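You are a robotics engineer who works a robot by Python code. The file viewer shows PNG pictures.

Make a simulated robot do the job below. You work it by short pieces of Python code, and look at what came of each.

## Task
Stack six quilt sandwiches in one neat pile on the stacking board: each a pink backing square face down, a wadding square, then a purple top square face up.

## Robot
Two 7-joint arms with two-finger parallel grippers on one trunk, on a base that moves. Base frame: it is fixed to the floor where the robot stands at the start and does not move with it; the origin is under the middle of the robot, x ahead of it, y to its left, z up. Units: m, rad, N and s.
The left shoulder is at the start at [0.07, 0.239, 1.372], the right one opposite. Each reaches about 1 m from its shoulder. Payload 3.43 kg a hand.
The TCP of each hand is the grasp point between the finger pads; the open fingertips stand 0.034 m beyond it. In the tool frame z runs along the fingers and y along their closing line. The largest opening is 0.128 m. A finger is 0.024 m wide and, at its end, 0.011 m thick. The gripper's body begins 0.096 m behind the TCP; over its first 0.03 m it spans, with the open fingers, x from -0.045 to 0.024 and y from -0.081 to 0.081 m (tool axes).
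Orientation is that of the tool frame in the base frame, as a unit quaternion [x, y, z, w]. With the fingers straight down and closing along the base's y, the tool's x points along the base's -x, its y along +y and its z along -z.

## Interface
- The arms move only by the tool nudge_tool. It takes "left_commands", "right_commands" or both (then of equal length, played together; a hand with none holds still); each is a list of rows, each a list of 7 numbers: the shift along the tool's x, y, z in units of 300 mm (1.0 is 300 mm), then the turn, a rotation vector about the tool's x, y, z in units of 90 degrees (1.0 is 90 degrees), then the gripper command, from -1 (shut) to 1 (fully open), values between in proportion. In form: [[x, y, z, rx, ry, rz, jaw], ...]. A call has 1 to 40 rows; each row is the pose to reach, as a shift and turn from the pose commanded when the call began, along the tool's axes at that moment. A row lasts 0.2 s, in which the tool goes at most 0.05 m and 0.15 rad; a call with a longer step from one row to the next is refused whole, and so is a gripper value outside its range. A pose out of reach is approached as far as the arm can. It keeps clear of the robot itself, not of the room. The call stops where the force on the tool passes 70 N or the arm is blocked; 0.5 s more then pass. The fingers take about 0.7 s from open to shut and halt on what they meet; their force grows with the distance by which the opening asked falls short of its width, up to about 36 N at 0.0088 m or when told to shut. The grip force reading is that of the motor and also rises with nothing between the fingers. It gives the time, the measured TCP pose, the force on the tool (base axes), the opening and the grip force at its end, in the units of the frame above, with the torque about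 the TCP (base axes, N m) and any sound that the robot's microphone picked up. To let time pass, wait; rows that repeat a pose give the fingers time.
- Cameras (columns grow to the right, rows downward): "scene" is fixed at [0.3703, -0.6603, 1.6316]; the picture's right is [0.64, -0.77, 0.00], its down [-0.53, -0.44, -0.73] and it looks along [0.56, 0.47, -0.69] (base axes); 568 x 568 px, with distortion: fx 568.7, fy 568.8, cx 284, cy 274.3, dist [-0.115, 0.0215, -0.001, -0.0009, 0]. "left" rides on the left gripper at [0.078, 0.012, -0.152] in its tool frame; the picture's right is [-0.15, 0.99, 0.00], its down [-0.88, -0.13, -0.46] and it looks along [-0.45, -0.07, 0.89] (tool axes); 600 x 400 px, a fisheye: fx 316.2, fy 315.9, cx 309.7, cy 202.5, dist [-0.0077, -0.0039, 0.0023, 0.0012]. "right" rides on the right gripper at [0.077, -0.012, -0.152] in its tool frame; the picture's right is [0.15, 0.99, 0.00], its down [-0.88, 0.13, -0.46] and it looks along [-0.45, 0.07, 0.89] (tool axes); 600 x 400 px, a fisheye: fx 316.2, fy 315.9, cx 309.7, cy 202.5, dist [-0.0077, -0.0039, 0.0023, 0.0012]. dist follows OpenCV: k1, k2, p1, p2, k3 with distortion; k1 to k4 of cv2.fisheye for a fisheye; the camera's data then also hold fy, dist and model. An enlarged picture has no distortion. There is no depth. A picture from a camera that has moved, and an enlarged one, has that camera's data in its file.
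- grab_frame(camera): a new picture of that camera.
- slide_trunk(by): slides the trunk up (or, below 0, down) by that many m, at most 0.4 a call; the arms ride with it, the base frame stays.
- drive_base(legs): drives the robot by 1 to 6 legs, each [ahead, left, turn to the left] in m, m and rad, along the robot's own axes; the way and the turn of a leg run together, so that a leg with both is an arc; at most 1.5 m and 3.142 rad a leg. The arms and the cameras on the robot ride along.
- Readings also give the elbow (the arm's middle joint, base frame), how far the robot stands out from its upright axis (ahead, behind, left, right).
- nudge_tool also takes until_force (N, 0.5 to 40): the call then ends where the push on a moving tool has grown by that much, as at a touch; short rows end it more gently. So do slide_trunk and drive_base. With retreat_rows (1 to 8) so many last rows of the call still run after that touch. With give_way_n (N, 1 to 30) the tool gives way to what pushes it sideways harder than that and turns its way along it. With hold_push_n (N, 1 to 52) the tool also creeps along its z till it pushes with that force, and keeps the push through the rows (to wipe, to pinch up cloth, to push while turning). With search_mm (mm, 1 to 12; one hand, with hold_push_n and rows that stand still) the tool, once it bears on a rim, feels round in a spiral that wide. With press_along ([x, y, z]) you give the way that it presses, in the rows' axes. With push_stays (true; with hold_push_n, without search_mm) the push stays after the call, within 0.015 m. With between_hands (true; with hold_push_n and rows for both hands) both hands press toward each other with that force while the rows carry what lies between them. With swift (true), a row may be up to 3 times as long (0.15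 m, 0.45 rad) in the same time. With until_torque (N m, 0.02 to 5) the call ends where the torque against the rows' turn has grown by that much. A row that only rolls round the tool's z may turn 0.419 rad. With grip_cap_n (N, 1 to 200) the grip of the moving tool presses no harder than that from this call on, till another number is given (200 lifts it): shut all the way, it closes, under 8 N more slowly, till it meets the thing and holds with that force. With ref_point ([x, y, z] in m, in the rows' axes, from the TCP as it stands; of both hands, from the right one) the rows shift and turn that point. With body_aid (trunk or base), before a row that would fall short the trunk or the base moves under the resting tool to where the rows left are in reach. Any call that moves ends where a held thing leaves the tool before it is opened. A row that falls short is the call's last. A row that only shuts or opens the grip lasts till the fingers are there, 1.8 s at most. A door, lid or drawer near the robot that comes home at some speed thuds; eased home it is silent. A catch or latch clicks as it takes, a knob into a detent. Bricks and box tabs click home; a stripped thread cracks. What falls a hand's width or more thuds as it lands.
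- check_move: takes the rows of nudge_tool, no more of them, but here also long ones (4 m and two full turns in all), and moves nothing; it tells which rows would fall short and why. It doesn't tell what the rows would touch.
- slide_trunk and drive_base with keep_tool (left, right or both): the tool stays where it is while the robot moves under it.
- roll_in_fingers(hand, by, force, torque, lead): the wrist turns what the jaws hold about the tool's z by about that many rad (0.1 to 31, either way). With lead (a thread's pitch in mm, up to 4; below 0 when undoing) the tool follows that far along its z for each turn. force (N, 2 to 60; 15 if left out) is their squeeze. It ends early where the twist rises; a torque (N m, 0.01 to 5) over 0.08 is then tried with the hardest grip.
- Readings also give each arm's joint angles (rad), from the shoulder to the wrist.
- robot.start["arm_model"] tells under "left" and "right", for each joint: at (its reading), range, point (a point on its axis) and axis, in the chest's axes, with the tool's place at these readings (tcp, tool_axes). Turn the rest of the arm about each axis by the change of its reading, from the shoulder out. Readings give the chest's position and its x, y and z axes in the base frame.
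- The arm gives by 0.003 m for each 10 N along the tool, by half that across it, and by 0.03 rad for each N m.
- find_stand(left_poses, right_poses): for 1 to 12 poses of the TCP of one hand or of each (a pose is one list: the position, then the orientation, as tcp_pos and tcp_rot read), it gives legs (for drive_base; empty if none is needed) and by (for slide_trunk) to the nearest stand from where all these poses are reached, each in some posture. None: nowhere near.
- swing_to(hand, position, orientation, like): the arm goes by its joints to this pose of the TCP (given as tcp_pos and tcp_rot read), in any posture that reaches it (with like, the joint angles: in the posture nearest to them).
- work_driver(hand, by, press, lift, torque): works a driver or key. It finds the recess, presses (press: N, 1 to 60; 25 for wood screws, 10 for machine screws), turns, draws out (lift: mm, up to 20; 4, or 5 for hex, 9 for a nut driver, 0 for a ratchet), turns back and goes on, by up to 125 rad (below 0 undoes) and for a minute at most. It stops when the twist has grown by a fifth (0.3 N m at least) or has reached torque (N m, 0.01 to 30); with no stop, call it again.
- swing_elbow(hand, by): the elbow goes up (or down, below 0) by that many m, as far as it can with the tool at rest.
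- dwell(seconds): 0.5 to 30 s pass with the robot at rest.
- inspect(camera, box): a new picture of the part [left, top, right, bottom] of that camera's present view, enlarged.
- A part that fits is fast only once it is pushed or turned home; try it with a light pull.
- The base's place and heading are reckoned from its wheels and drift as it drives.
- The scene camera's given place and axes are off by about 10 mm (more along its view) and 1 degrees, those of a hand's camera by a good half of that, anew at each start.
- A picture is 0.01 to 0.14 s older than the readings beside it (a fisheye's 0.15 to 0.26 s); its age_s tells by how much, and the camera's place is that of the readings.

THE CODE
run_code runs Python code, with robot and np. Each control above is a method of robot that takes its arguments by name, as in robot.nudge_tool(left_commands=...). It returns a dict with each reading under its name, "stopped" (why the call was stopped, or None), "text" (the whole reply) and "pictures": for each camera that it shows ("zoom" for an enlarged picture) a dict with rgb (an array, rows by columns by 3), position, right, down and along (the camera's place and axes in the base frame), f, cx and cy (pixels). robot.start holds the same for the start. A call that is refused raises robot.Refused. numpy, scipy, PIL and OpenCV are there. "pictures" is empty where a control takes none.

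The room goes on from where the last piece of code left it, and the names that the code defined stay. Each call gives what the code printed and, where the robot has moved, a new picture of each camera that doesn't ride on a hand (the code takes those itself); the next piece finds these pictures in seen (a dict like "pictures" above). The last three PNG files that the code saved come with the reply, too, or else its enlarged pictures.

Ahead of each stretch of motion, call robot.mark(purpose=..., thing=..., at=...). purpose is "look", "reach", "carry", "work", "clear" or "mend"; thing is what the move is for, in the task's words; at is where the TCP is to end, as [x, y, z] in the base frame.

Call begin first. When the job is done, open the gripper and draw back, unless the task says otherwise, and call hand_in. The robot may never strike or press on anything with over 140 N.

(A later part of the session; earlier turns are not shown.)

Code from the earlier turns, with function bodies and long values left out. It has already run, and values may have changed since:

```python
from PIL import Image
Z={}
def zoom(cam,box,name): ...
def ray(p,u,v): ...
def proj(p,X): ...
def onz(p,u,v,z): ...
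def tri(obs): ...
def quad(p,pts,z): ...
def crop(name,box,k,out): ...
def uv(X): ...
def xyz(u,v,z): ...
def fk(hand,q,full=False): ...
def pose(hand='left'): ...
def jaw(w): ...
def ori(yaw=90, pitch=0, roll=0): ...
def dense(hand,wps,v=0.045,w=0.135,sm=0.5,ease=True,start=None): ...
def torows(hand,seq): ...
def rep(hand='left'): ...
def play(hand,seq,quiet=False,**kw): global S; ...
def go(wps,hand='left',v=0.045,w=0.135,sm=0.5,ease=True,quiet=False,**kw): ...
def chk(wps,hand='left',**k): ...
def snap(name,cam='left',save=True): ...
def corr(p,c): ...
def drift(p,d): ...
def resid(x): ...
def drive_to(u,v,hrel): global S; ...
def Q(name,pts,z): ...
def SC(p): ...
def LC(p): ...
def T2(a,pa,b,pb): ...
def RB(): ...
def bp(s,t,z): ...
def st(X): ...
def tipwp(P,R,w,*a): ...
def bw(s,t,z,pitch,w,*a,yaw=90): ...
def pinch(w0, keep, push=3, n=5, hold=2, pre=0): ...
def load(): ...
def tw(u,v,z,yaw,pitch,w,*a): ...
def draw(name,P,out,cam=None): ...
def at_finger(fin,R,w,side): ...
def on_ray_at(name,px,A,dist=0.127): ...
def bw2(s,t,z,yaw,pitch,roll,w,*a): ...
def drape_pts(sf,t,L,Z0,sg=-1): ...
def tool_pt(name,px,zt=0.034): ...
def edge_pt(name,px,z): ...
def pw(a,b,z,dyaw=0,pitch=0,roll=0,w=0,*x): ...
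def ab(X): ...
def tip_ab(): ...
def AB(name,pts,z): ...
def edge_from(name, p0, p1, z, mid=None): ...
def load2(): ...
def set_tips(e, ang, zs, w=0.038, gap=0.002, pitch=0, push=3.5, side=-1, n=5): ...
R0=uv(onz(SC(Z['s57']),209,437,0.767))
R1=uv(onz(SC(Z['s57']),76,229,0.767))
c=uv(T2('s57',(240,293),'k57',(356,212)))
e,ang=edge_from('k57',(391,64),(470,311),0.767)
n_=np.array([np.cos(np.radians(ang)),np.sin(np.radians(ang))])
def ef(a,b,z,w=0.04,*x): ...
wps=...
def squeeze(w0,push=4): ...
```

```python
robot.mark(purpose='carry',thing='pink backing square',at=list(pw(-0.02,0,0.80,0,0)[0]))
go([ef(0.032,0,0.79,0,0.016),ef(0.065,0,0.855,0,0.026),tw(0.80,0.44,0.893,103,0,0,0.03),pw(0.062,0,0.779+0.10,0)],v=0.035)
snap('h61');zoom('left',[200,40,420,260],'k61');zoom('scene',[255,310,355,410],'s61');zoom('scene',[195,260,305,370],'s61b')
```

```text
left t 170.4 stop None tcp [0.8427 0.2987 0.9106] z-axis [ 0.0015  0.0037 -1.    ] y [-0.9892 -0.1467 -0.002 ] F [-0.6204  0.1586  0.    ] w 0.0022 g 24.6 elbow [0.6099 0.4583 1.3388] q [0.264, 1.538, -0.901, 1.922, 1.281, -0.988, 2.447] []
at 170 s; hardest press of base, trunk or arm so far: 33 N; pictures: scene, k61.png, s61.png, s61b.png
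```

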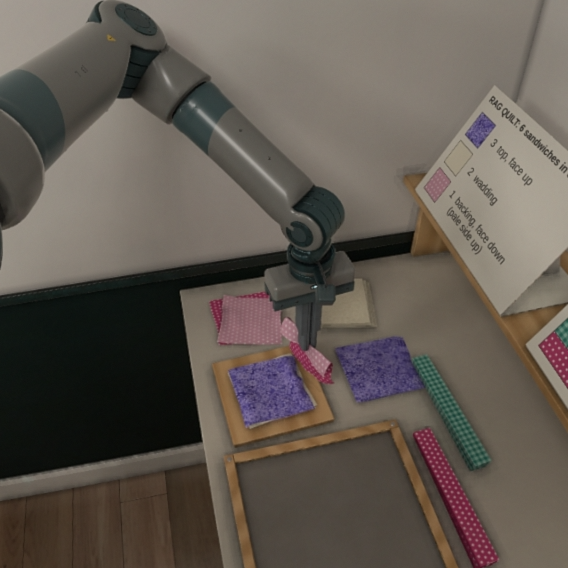

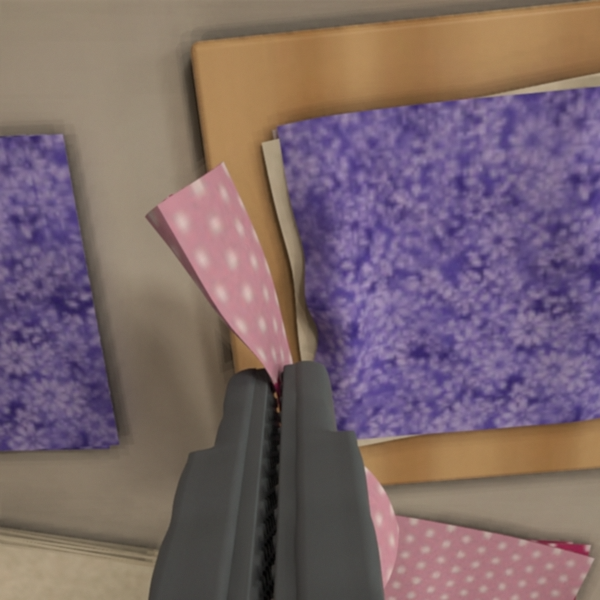

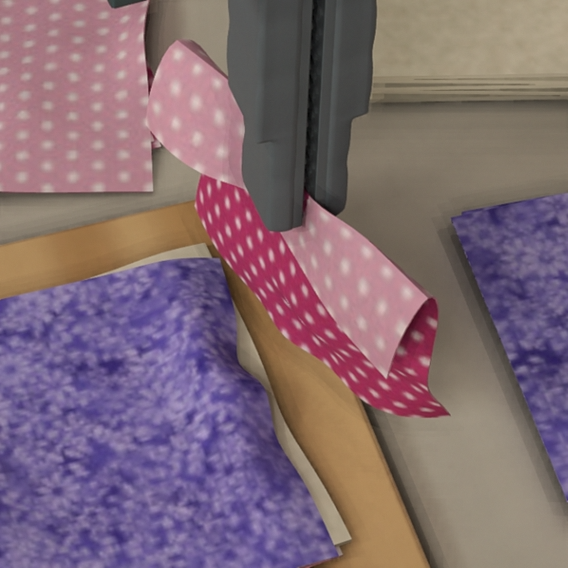

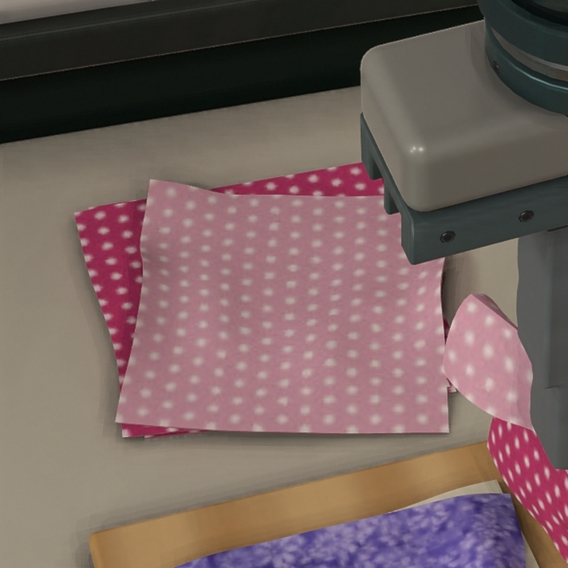

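```python
print(tip_ab())
print(ab(st(T2('s61',(432,298),'k61',(150,212)))),ab(st(T2('s61',(388,375),'k61',(224,162)))))
for z in [0.795,0.80,0.805]: 
    P=AB('s61',[(450,414),(365,405),(285,335),(195,207)],z);print(np.linalg.norm(P[0]-P[-1]))
```

```text
[ 0.0618 -0.002   0.8766]
[0.8757 0.2505 0.8836] [0.001, 0.001]
[0.8606 0.2418 0.8616] [0.0003, 0.0003]
[ 0.0871 -0.0547  0.8836] [ 0.0709 -0.061   0.8616]
s61 [[0.1053, -0.0376, 0.795], [0.0814, -0.0253, 0.795], [0.0678, 0.0088, 0.795], [0.059, 0.0682, 0.795]]
0.11547698736690153
s61 [[0.1035, -0.0408, 0.8], [0.0798, -0.0285, 0.8], [0.0663, 0.0054, 0.8], [0.0576, 0.0644, 0.8]]
0.1147843777467385
s61 [[0.1018, -0.044, 0.805], [0.0782, -0.0317, 0.805], [0.0647, 0.0019, 0.805], [0.0561, 0.0606, 0.805]]
0.11409176812657551
at 170 s; hardest press of base, trunk or arm so far: 33 N; pictures: none, as the robot has not moved
```

```python
Z0=0.780
wps=[pw(0.058,0,Z0+0.082,-8),pw(0.052,0,Z0+0.068,-8,0,0,0,0.012),pw(0.030,0,Z0+0.050,-7,-5),pw(0.006,0,Z0+0.034,-6,-12),pw(-0.008,0,Z0+0.025,-5,-20)]
chk(wps);go(wps,v=0.016)
snap('h62');zoom('left',[140,40,420,320],'k62');zoom('scene',[205,320,335,450],'s62')
```

```text
every row is in reach
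left t 172.5 stop None tcp [0.7834 0.2942 0.8364] z-axis [-0.3426 -0.0531 -0.938 ] y [-0.9368 -0.0564  0.3454] F [ 0.7199  0.0416 -0.2   ] w 0.0022 g 24.8 elbow [0.6267 0.4392 1.2646] q [0.264, 1.356, -0.939, 1.691, 1.484, -1.218, 2.143] []
at 173 s; hardest press of base, trunk or arm so far: 33 N; pictures: scene, h62.png, k62.png, s62.png
```

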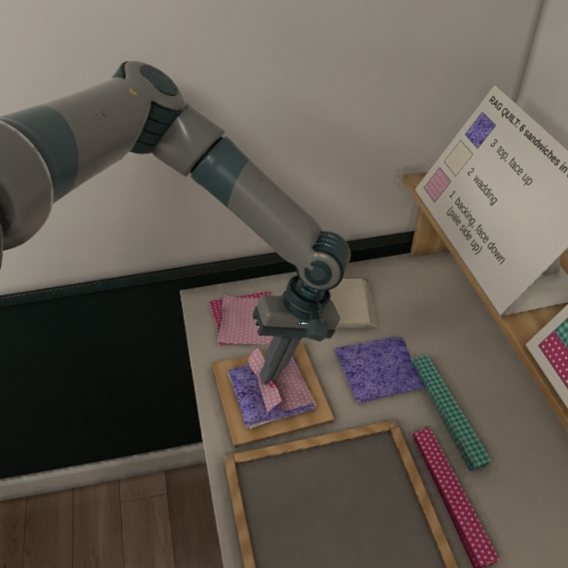

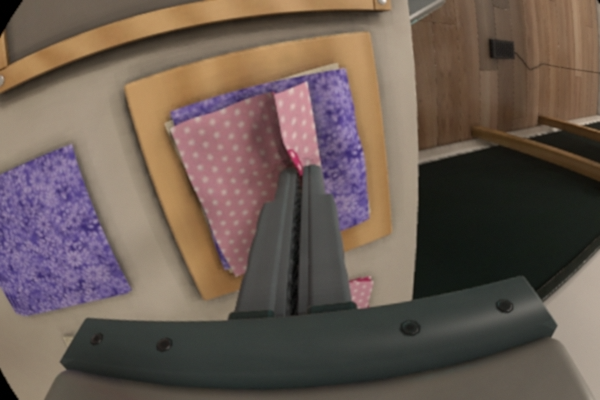

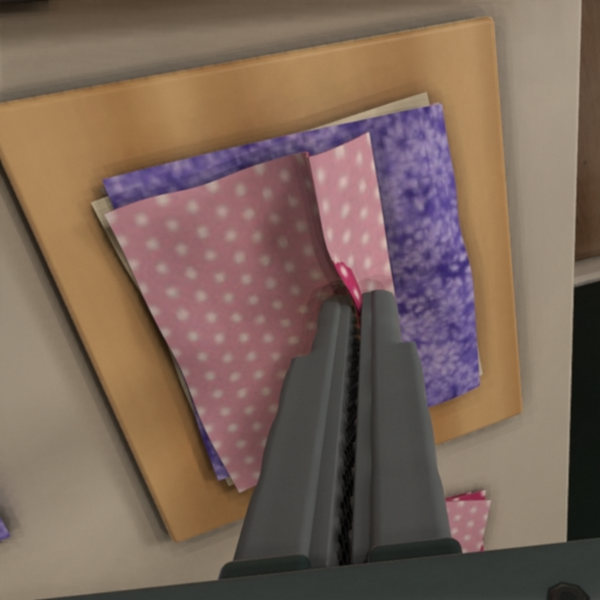

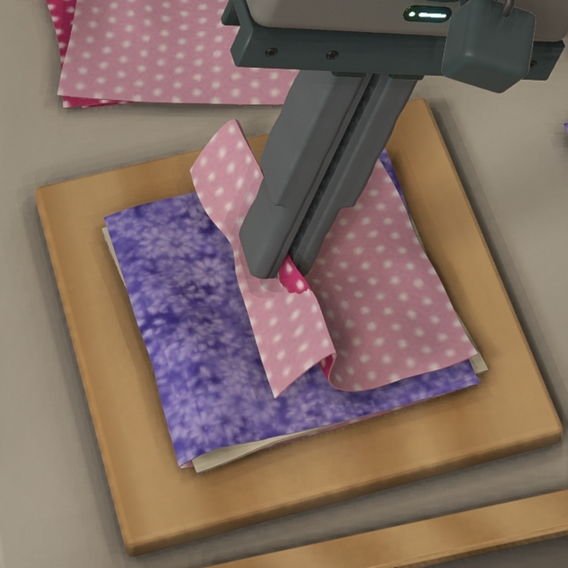

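```python
AB('k62',[(105,212),(239,493)],0.781);print(ab(st(T2('s62',(275,398),'k62',(369,132)))),tip_ab())
go([pw(-0.012,-0.008,Z0+0.019,-7,-20)],v=0.008)
snap('h63');zoom('left',[140,40,420,320],'k63');zoom('scene',[205,320,335,450],'s63')
```

```text
k62 [[0.0613, -0.054, 0.781], [0.059, 0.0698, 0.781]]
[0.7633 0.2312 0.802 ] [0.0002, 0.0002]
[-0.0269 -0.0569  0.802 ] [-0.0094  0.0023  0.8045]
left t 173.9 stop None tcp [0.783  0.2824 0.8306] z-axis [-0.3427 -0.049  -0.9382] y [-0.9388 -0.0181  0.3439] F [-0.5995 -0.2014  0.1   ] w 0.0022 g 24.8 elbow [0.6287 0.436  1.2554] q [0.269, 1.332, -0.942, 1.698, 1.459, -1.225, 2.133] []
at 174 s; hardest press of base, trunk or arm so far: 33 N; pictures: scene, h63.png, k63.png, s63.png
```

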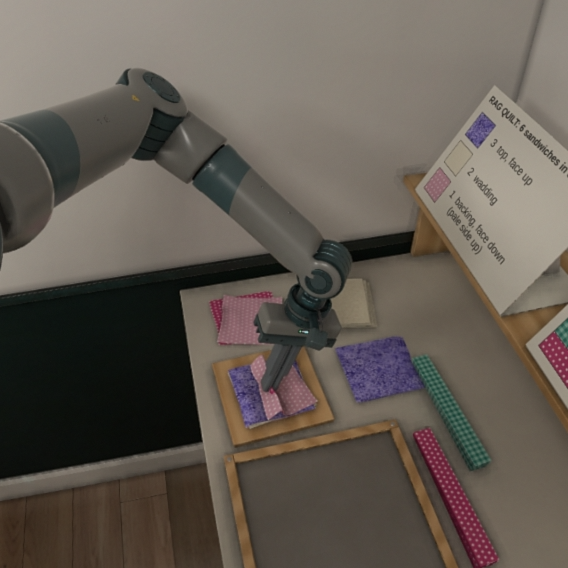

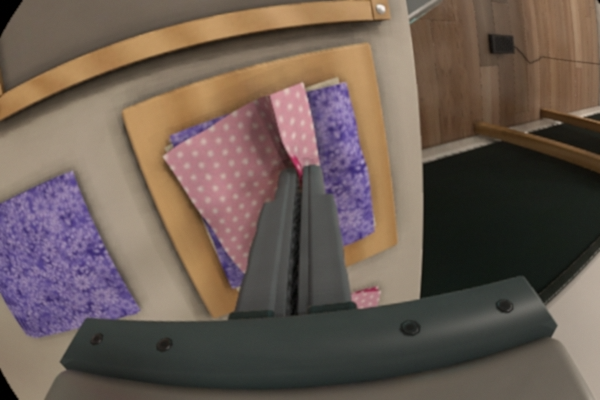

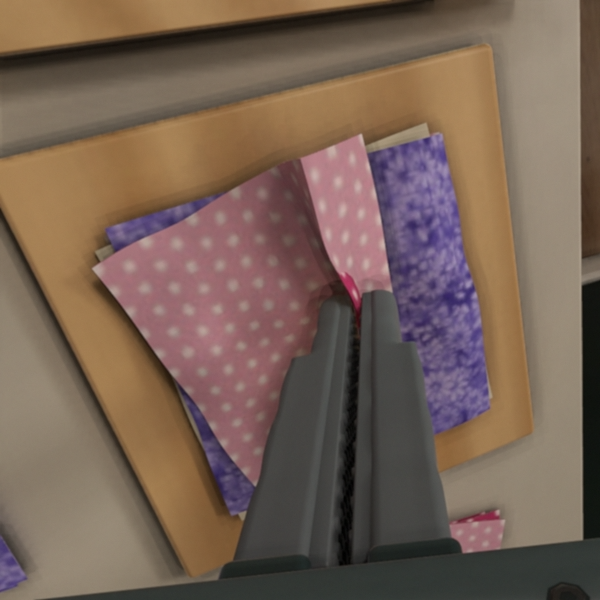

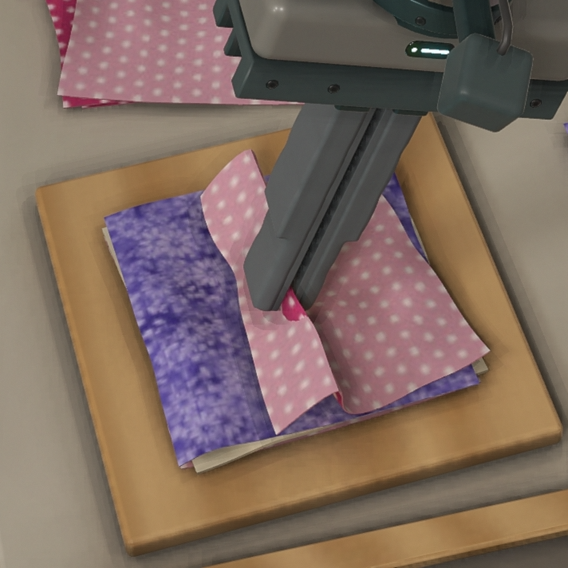

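```python
go([pw(-0.014,0.001,Z0+0.019,-8,-20)],v=0.008)
snap('h64');zoom('left',[140,40,420,320],'k64');zoom('scene',[205,320,335,450],'s64');print(tip_ab())
```

```text
left t 174.8 stop None tcp [0.7801 0.2931 0.8296] z-axis [-0.3352 -0.057  -0.9404] y [-0.9419 -0.0024  0.3359] F [-0.6794 -0.2615  0.5   ] w 0.0022 g 24.6 elbow [0.6271 0.439  1.2616] q [0.246, 1.354, -0.944, 1.695, 1.477, -1.19, 2.094] []
[-0.0126  0.0015  0.7976]
at 175 s; hardest press of base, trunk or arm so far: 33 N; pictures: scene, h64.png, k64.png, s64.png
```

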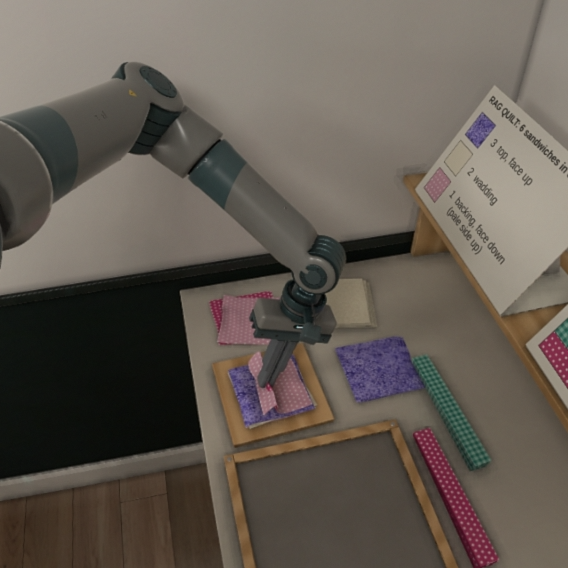

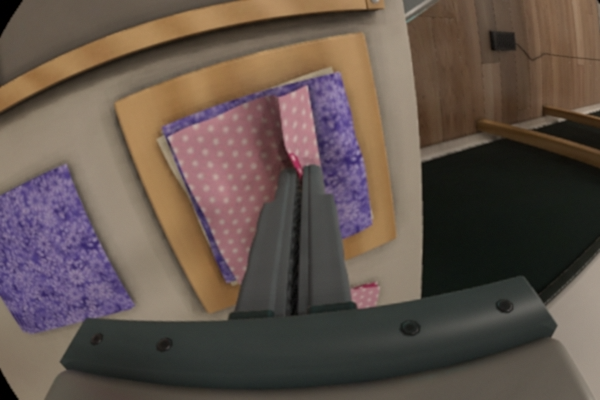

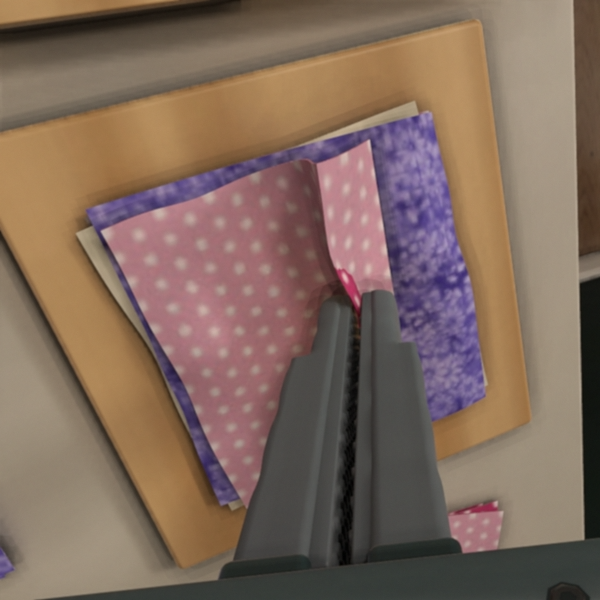

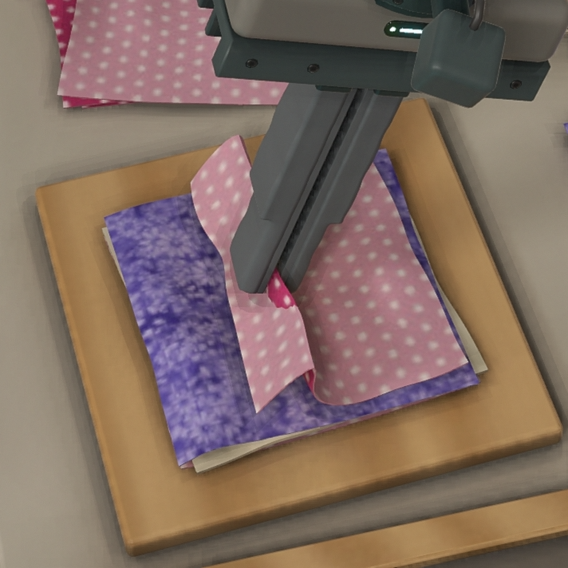

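```python
AB('k64',[(100,229),(245,507)],0.781)
robot.mark(purpose='clear',thing='pink backing square',at=list(pw(-0.02,0.01,0.84,-3)[0]))
go([pw(-0.022,-0.001,Z0+0.026,-8,-16,0,0.036,0.003),pw(-0.025,0.0,0.84,-3,0,0,0.04,0.025)])
snap('h65');zoom('left',[140,40,420,320],'k65');zoom('scene',[205,320,335,450],'s65')
```

```text
k64 [[0.0581, -0.0539, 0.781], [0.0577, 0.0672, 0.781]]
left t 177.1 stop None tcp [0.7566 0.2882 0.878 ] z-axis [ 0.0042  0.0047 -1.    ] y [-0.9953 -0.097  -0.0047] F [0.1597 0.1204 0.1   ] w 0.0391 g 0.2 elbow [0.6032 0.4645 1.3596] q [0.101, 1.6, -1.004, 2.086, 1.033, -0.799, 2.658] []
at 177 s; hardest press of base, trunk or arm so far: 33 N; pictures: scene, h65.png, k65.png, s65.png
```

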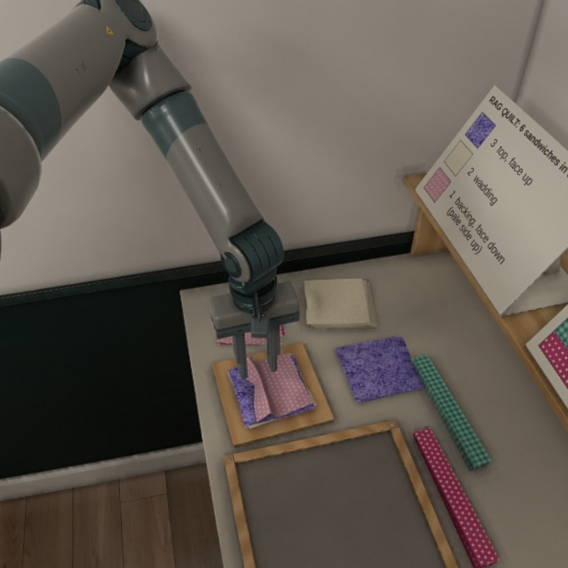

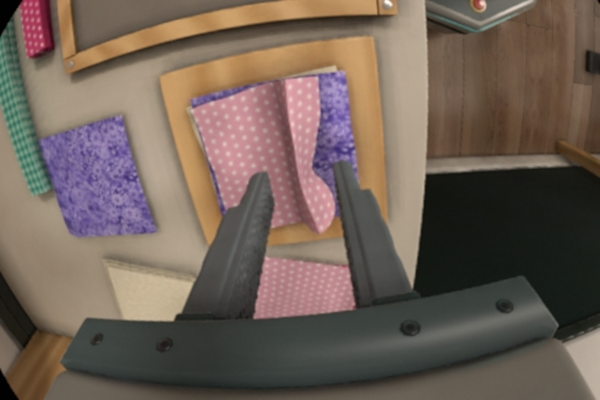

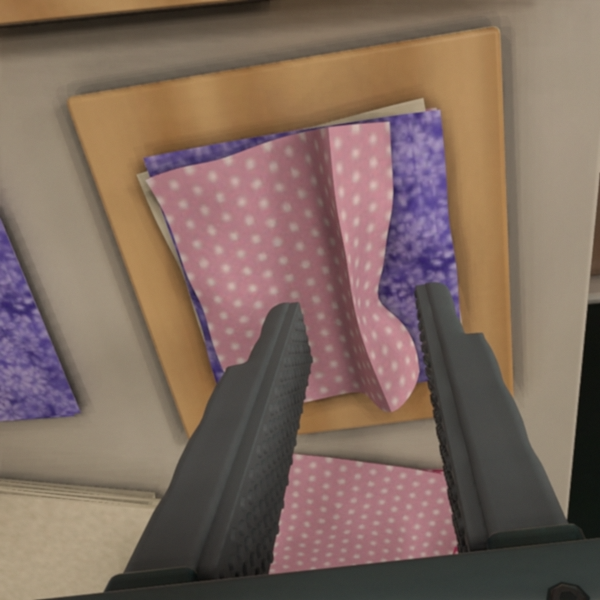

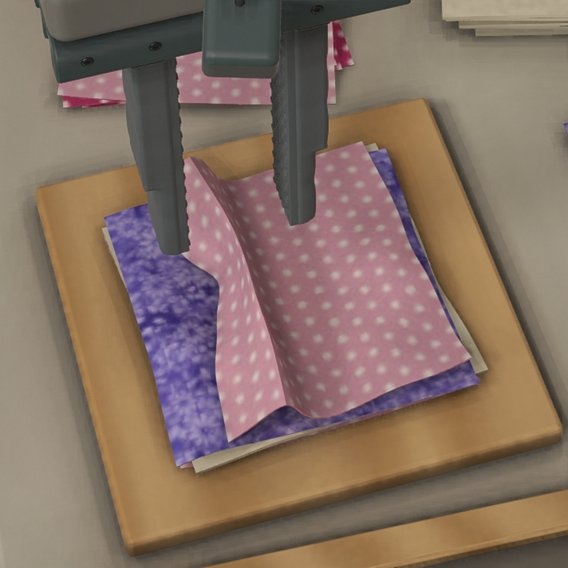

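```python
zoom('scene',[235,350,305,430],'s65b');zoom('left',[260,80,360,240],'k65b')
for n,a,b in [('notch',(218,283),(379,293)),('cornerR',(230,440),(389,122)),('ridgeR',(285,405),(329,127)),('ridgeL',(192,157),(392,411))]: print(n,ab(st(T2('s65',a,'k65',b))))
```

```text
[0.7521 0.3001 0.786 ] [0.0004, 0.0004]
notch [-0.0277  0.0128  0.786 ]
[0.7446 0.2273 0.7838] [0.0003, 0.0003]
cornerR [-0.046  -0.0581  0.7838]
[0.7672 0.2262 0.8035] [0.0007, 0.0007]
ridgeR [-0.0238 -0.0625  0.8035]
[0.7493 0.3507 0.8079] [0.0004, 0.0004]
ridgeL [-0.0229  0.0632  0.8079]
at 177 s; hardest press of base, trunk or arm so far: 33 N; pictures: s65b.png, k65b.png
```

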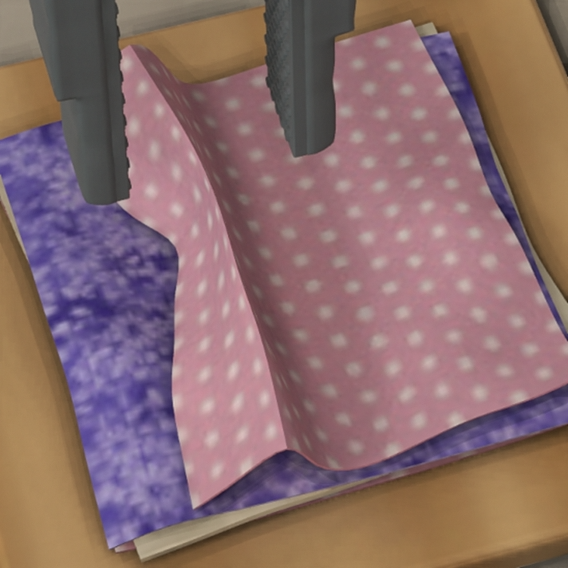

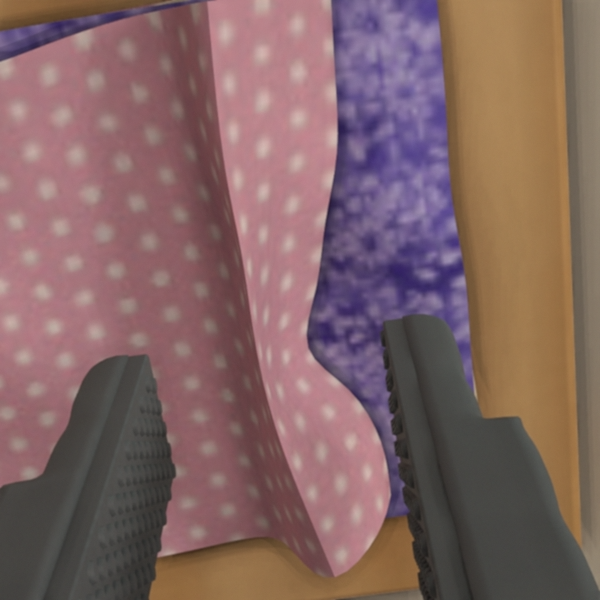

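```python
robot.mark(purpose='mend',thing='pink backing square',at=list(pw(-0.015,0.002,0.783,-4)[0]))
go([pw(-0.021,0.003,0.793,-3,0,0,0.038,0.02)])
p,R=pose();play('left',[(p+[0,0,0.0002*i],R,w) for i,w in enumerate([0.024,0.012,0,0])])
wps=[pw(-0.016,0.001,0.807,-4,-15,0,0,0.012),pw(-0.020,0.0,0.803,-4,-40,0,0,0.012),pw(-0.016,0.0,0.792,-4,-38,0,0,0.008),pw(-0.015,0.0,0.786,-4,-15,0,0,0.008),pw(-0.015,0.0,0.783,-4,0,0,0,0.008)]
chk(wps);go(wps,sm=0.4)
p,R=pose();play('left',[(p,R,0)]*5,hold_push_n=2.5);load2()
snap('h66');zoom('left',[140,40,420,320],'k66');zoom('scene',[205,320,335,450],'s66')
```

```text
left t 178.5 stop None tcp [0.7584 0.2915 0.8249] z-axis [-0.0032 -0.0073 -1.    ] y [-0.9953 -0.097   0.0039] F [ 0.0416 -0.7199  0.8   ] w 0.0381 g 0.0 elbow [0.6025 0.4559 1.3155] q [0.082, 1.496, -1.016, 1.969, 1.007, -0.777, 2.616] []
left t 180.1 stop None tcp [0.7584 0.292  0.8245] z-axis [-0.0063  0.0006 -1.    ] y [-0.9953 -0.097   0.0062] F [ 0.1007 -0.2998 -0.1   ] w 0.0022 g 35.9 elbow [0.6037 0.4572 1.3162] q [0.084, 1.494, -1.016, 1.969, 1.004, -0.787, 2.62] []
every row is in reach
left t 183.2 stop None tcp [0.7669 0.2884 0.8185] z-axis [ 0.0035  0.0028 -1.    ] y [-0.9973 -0.0738 -0.0037] F [-0.0185 -0.64    0.7   ] w 0.0022 g 36.0 elbow [0.6047 0.4566 1.3052] q [0.101, 1.47, -1.021, 1.944, 1.0, -0.792, 2.588] []
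left t 184.6 stop None tcp [0.7666 0.2892 0.8159] z-axis [ 0.0035  0.0028 -1.    ] y [-0.9973 -0.0738 -0.0037] F [0.2986 0.6007 0.9   ] w 0.0022 g 36.7 elbow [0.6082 0.4567 1.298 ] q [0.101, 1.461, -1.023, 1.934, 0.997, -0.791, 2.585] []
Fz -0.9 load y 0.0908 tip [0.7667 0.2893 0.7819]
at 185 s; hardest press of base, trunk or arm so far: 33 N; pictures: scene, h66.png, k66.png, s66.png
```

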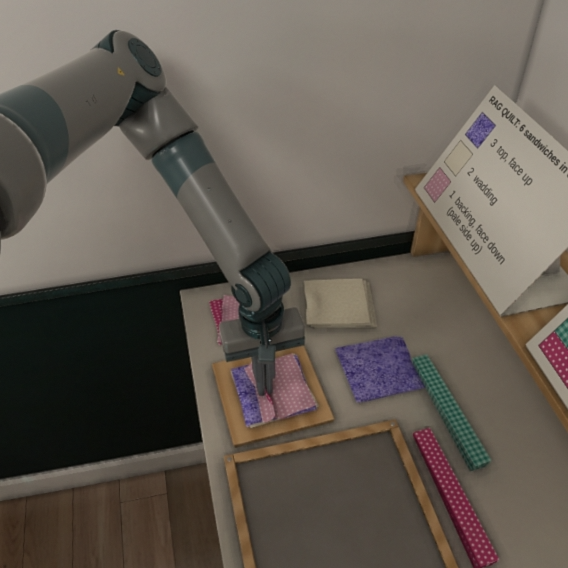

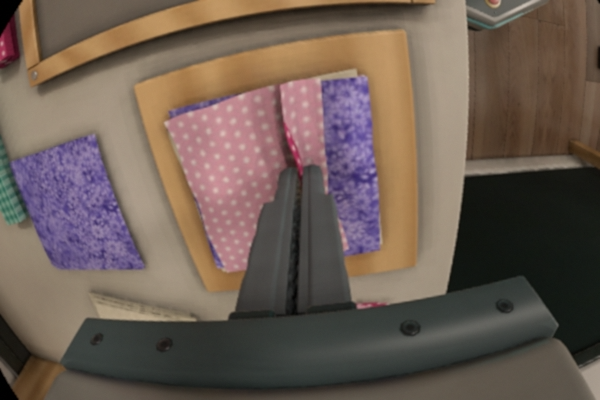

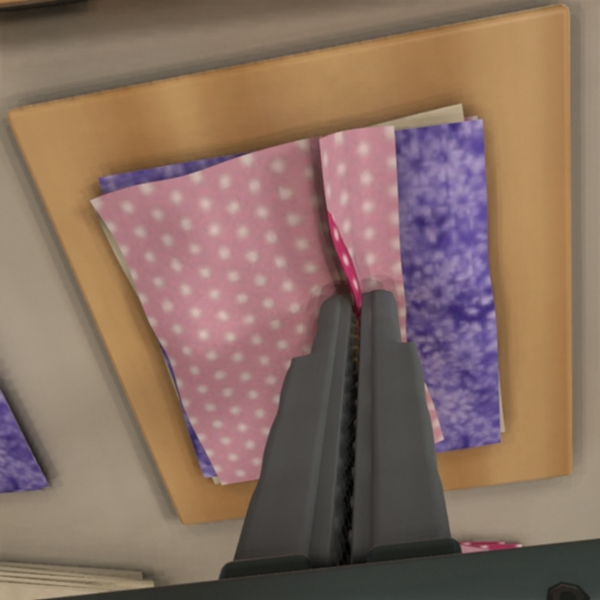

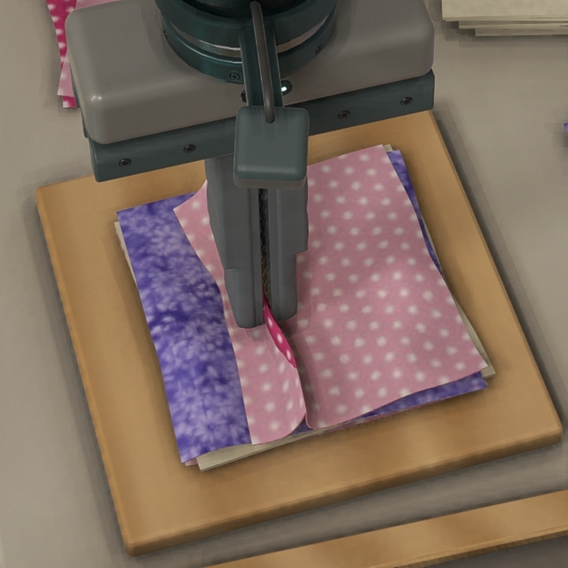

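```python
p,R=pose();fin=p+R.apply([0,0,0.034]);print(tip_ab())
robot.mark(purpose='work',thing='pink backing square',at=list(at_finger(fin,R,0.034,-1)[0]))
play('left',[at_finger(fin-[0,0,0.001],R,w,-1) for w in [0.006,0.012,0.018,0.024,0.030,0.035]])
snap('h67');zoom('left',[140,40,420,320],'k67');zoom('scene',[205,320,335,450],'s67')
```

```text
[-0.0148 -0.0001  0.7819]
left t 186.1 stop None tcp [0.7491 0.2872 0.8142] z-axis [ 0.0063 -0.0007 -1.    ] y [-0.9973 -0.0738 -0.0062] F [-0.9213  0.5579  0.6   ] w 0.0352 g 0.0 elbow [0.5991 0.4565 1.3093] q [0.068, 1.477, -1.037, 1.969, 0.937, -0.759, 2.648] []
at 186 s; hardest press of base, trunk or arm so far: 33 N; pictures: scene, h67.png, k67.png, s67.png
```

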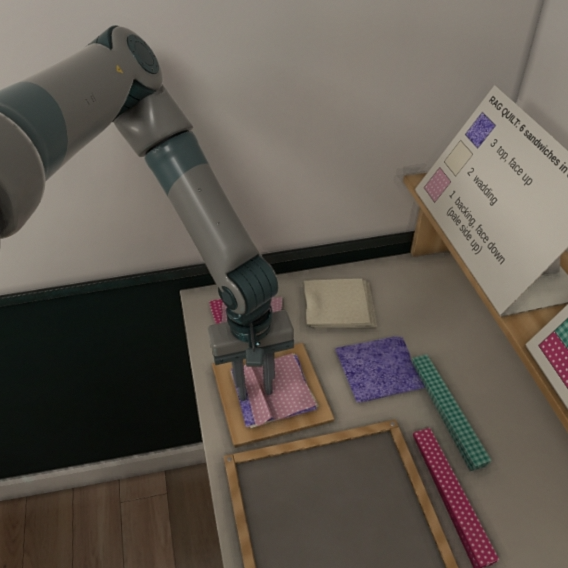

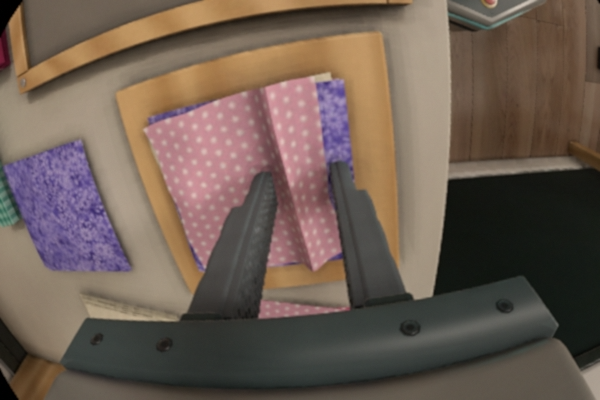

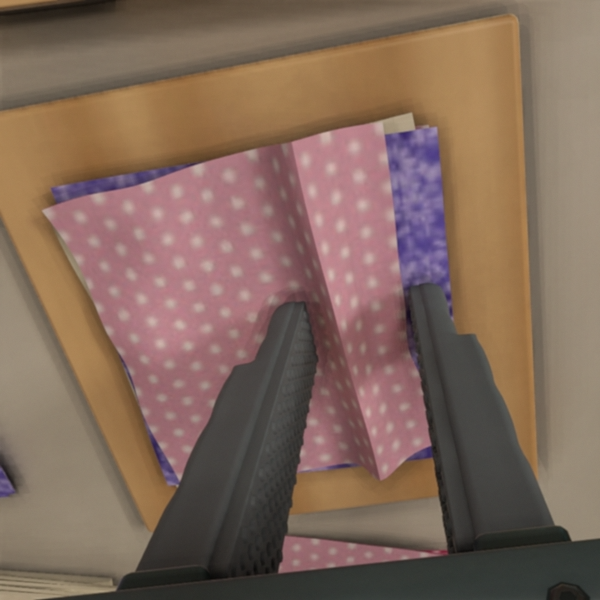

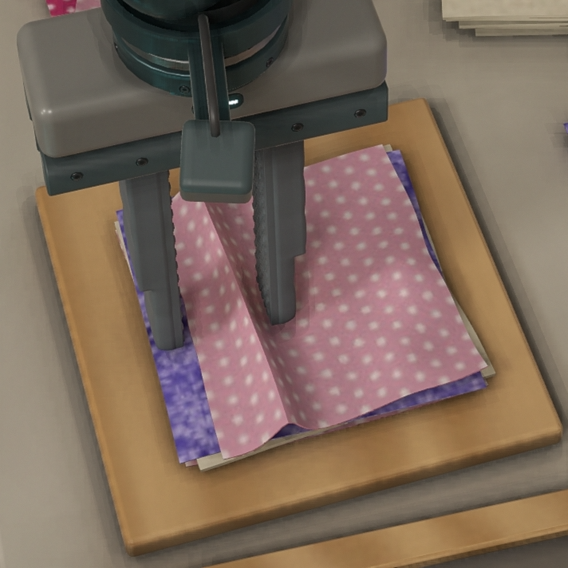

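```python
print(AB('k67',[(404,300),(382,122)],0.783),ab(st(T2('s67',(287,420),'k67',(291,141)))),tip_ab())
robot.mark(purpose='mend',thing='pink backing square',at=list(pw(-0.03,0,0.78,-4)[0]))
go([pw(-0.030,0.001,0.794,-4,0,0,0.035,0.01),pw(-0.021,0.001,0.794,-4,0,0,0.030,0.006),pw(-0.022,0.001,0.780,-4,0,0,0.030,0.01)],sm=0.35)
p,R=pose();play('left',[(p,R,0.030)]*5,hold_push_n=2.5);load2()
snap('h68');zoom('left',[140,40,420,320],'k68');zoom('scene',[205,320,335,450],'s68')
```

```text
k67 [[-0.0465, -0.0048, 0.783], [-0.0514, -0.0631, 0.783]]
[0.7665 0.2237 0.7967] [0.0002, 0.0002]
[[-0.0465 -0.0048  0.783 ]
 [-0.0514 -0.0631  0.783 ]] [-0.0248 -0.0649  0.7967] [-0.0324  0.0005  0.7802]
left t 187.7 stop None tcp [0.7604 0.2908 0.8143] z-axis [-0.0053 -0.002  -1.    ] y [-0.9966 -0.0827  0.0054] F [-0.4201  0.059  -1.1   ] w 0.0303 g 0.0 elbow [0.6041 0.4566 1.3043] q [0.086, 1.464, -1.023, 1.937, 0.995, -0.78, 2.595] []
left t 188.9 stop None tcp [0.7604 0.2899 0.8115] z-axis [-0.0035 -0.0028 -1.    ] y [-0.9966 -0.0827  0.0037] F [-0.2986 -0.6007  3.9   ] w 0.0302 g 0.0 elbow [0.6046 0.4571 1.3011] q [0.084, 1.461, -1.025, 1.932, 0.993, -0.777, 2.595] []
Fz -3.9 load y -0.0021 tip [0.7603 0.2898 0.7775]
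at 189 s; hardest press of base, trunk or arm so far: 33 N; pictures: scene, h68.png, k68.png, s68.png
```

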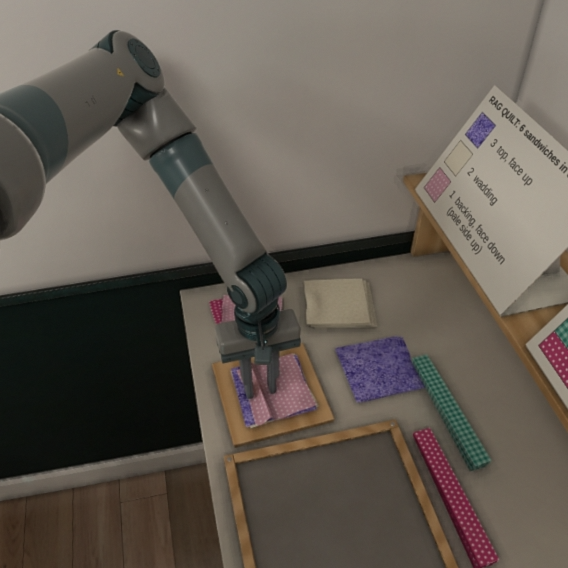

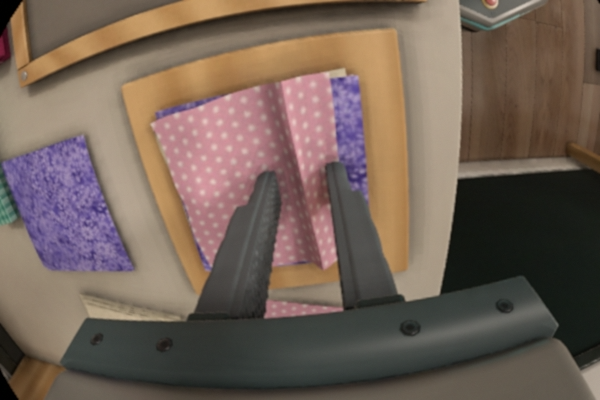

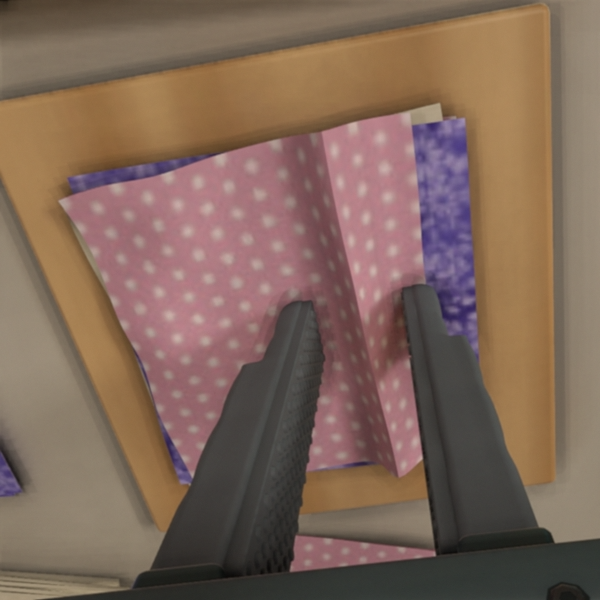

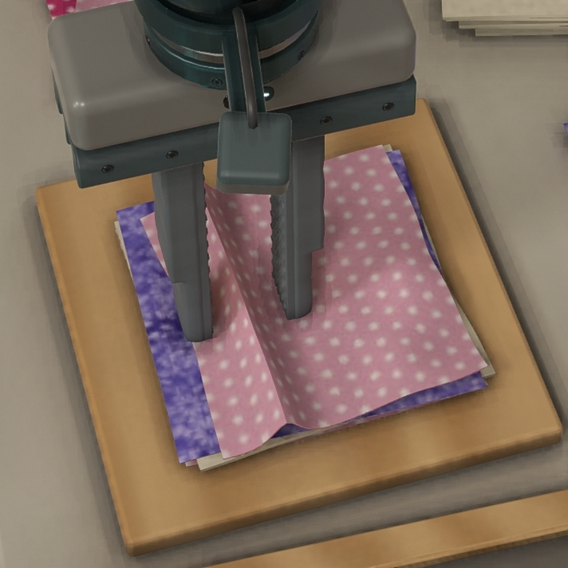

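```python
p,R=pose();fin=p+R.apply([0,-0.015,0.034])
play('left',[at_finger(fin,R,w,-1) for w in [0.034,0.038,0.042,0.046,0.046]],hold_push_n=2.5);load2()
snap('h69');zoom('scene',[205,320,335,450],'s69a')
p,R=pose();robot.mark(purpose='clear',thing='pink backing square',at=list(p+[0,0,0.04]))
go([(p+[0,0,0.04],R,0.046)],v=0.02)
snap('h70');zoom('left',[140,40,420,320],'k70');zoom('scene',[205,320,335,450],'s70');Image.fromarray(Z['s69a']['rgb']).save('s69a.png')
```

```text
left t 190.2 stop None tcp [0.7512 0.2911 0.812 ] z-axis [-0.0016 -0.0036 -1.    ] y [-0.9966 -0.0827  0.0019] F [ 0.7014 -0.5984  3.    ] w 0.0457 g 0.0 elbow [0.6042 0.4556 1.3072] q [0.07, 1.47, -1.03, 1.948, 0.969, -0.763, 2.621] []
Fz -3.0 load y -0.0185 tip [0.7511 0.291  0.778 ]
left t 191.4 stop None tcp [0.7515 0.2895 0.8512] z-axis [-0.0016 -0.0036 -1.    ] y [-0.9967 -0.0809  0.0019] F [-0.4224  1.059  -0.5   ] w 0.0457 g 0.0 elbow [0.6048 0.4594 1.338 ] q [0.079, 1.552, -1.012, 2.035, 1.011, -0.778, 2.634] []
at 191 s; hardest press of base, trunk or arm so far: 33 N; pictures: scene, k70.png, s70.png, s69a.png
```

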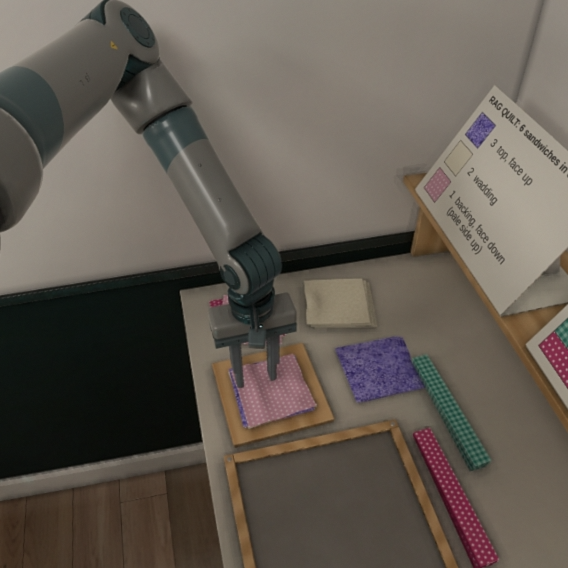

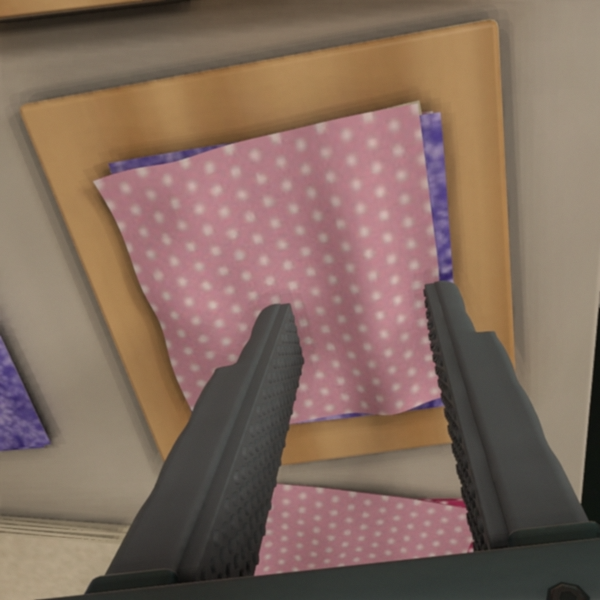

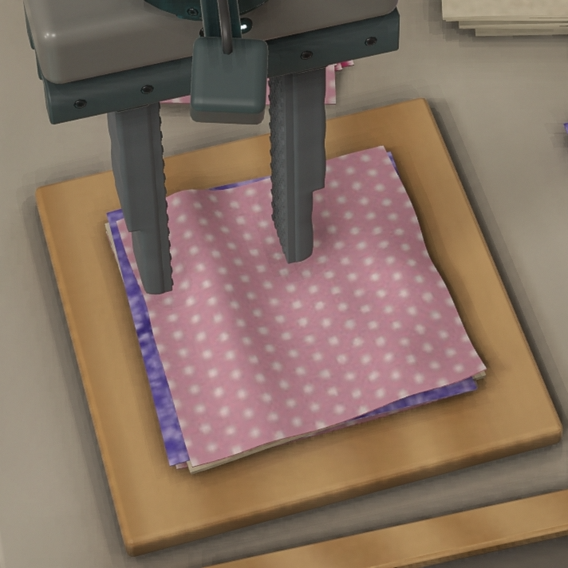

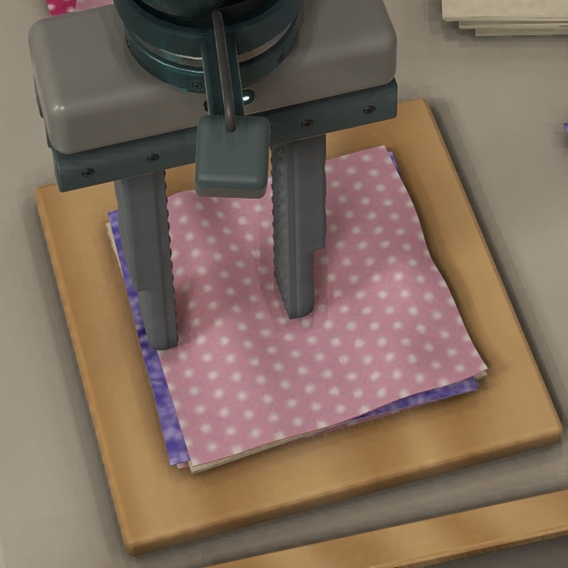

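```python
P=AB('s70',[(191,464),(486,371),(384,146),(115,221)],0.781);print(P.mean(0))
zoom('scene',[290,260,390,345],'sw')
```

```text
s70 [[-0.0635, -0.0612, 0.781], [0.0616, -0.0617, 0.781], [0.0637, 0.0603, 0.781], [-0.0587, 0.0619, 0.781]]
[ 0.0008 -0.0002  0.781 ]
at 191 s; hardest press of base, trunk or arm so far: 33 N; pictures: sw.png
```

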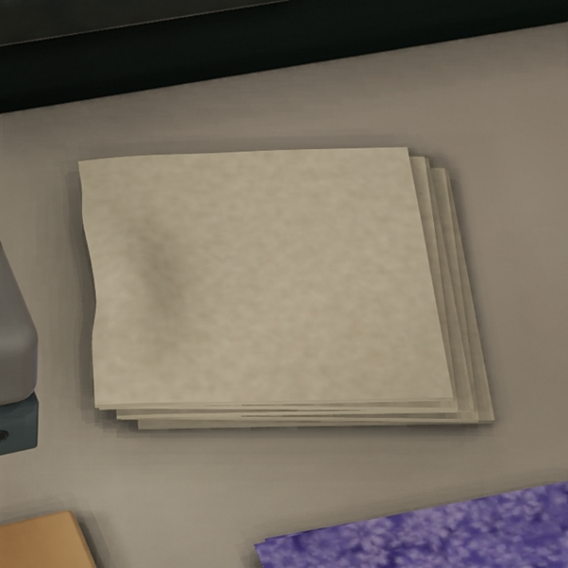

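```python
def corners(name,pts,z):
    P=uv(np.array([onz((SC if name[0]=='s' else LC)(Z[name]),*q,z) for q in pts]));print(P.round(4).tolist(),[round(float(np.linalg.norm(P[i]-P[i-1])),4) for i in range(len(P))]);return P
def edge_mid(R_,L_):
    d=L_-R_;return (R_+L_)/2,np.degrees(np.arctan2(-d[0],d[1]))
def tips_pose(e,ang,z,w,inset,side):
    R=ori(90+ang);y=R.apply([0,1,0])
    return at_finger(xyz(e[0],e[1],z)-side*y*inset+y*0.0017,R,w,side)
def approach(e,ang,zs,thing,w=0.040,inset=0.009,side=-1,push=3.5,via=[],n=5):
    end=tips_pose(e,ang,zs,w,inset,side)
    robot.mark(purpose='reach',thing=thing,at=list(end[0]))
    wps=list(via)+[tips_pose(e,ang,zs+0.03,w,inset,side),tips_pose(e,ang,zs+0.004,w,inset,side)+(0.013,)]
    chk(wps,v=0.04);go(wps,v=0.04,quiet=True)
    play('left',[tips_pose(e,ang,zs+0.0012,w,inset,side)]*n,hold_push_n=push);load2()
Pw=corners('sw',[(95,404),(454,399),(407,147),(78,161)],0.776)
e,ang=edge_mid(Pw[1],Pw[2]);print(e,ang)
approach(e,ang,0.7735,'wadding square',w=0.044,push=3,via=[tw(0.85,0.38,0.835,88,0,0.044)])
snap('h71');zoom('left',[230,115,350,235],'k71');zoom('scene',[290,260,390,360],'s71')
```

```text
[[0.879, 0.4333, 0.776], [1.004, 0.4102, 0.776], [1.0258, 0.5368, 0.776], [0.9007, 0.5544, 0.776]] [0.1231, 0.1271, 0.1284, 0.1264]
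[1.0149 0.4735 0.776 ] -9.805556383855432
every row is in reach
left t 195.5 stop None tcp [0.9834 0.4784 0.8063] z-axis [-0.0072 -0.0003 -1.    ] y [-0.9845  0.175   0.007 ] F [-0.8796 -0.162   2.6   ] w 0.0436 g 0.1 elbow [0.6973 0.3728 1.1935] q [0.539, 1.075, -0.798, 0.703, 1.429, -1.129, 1.143] []
Fz -2.6 load y 0.0025 tip [0.9832 0.4784 0.7723]
at 196 s; hardest press of base, trunk or arm so far: 33 N; pictures: scene, h71.png, k71.png, s71.png
```

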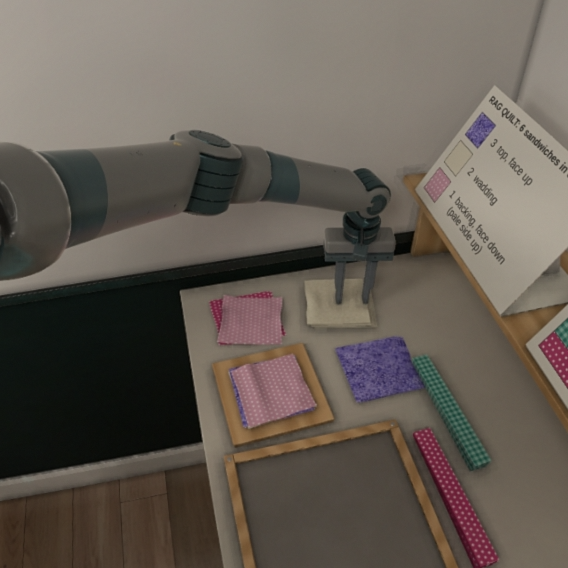

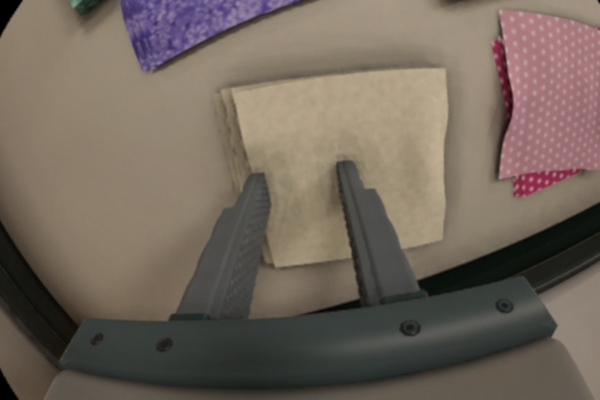

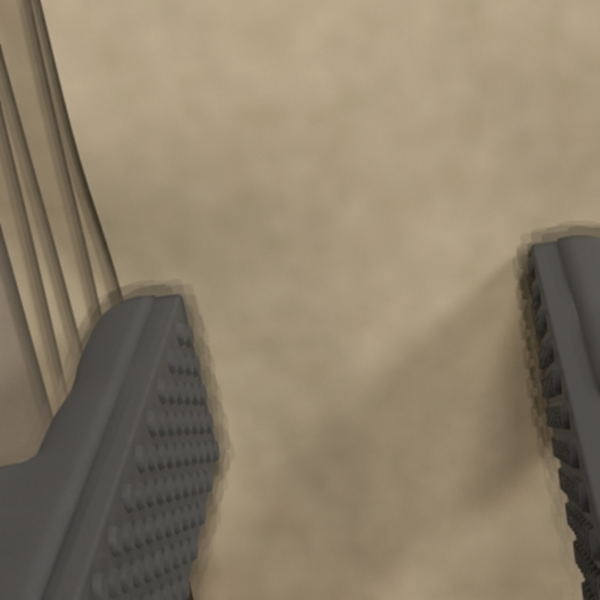

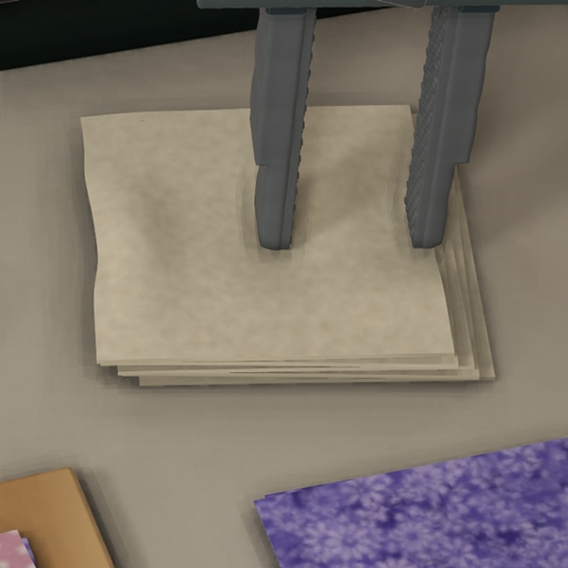

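```python
robot.mark(purpose='work',thing='wadding square',at=list(pose()[0]))
def squeeze(w0,push=3.5):
    p,R=pose()
    r=play('left',[(p,R,w) for w in [w0*0.82,w0*0.64,w0*0.46,w0*0.28,0]],hold_push_n=push);load2()
squeeze(0.044,3)
snap('h72');zoom('left',[190,40,470,320],'k72');zoom('scene',[290,260,390,360],'s72')
```

```text
left t 202.3 stop None tcp [0.9838 0.4788 0.806 ] z-axis [-0.0055 -0.0013 -1.    ] y [-0.9856  0.1688  0.0052] F [-0.5995 -0.2014  3.9   ] w 0.0044 g 9.4 elbow [0.6974 0.3705 1.1926] q [0.541, 1.073, -0.794, 0.698, 1.431, -1.129, 1.141] []
Fz -3.9 load y 0.0007 tip [0.9836 0.4787 0.772 ]
at 202 s; hardest press of base, trunk or arm so far: 33 N; pictures: scene, h72.png, k72.png, s72.png
```

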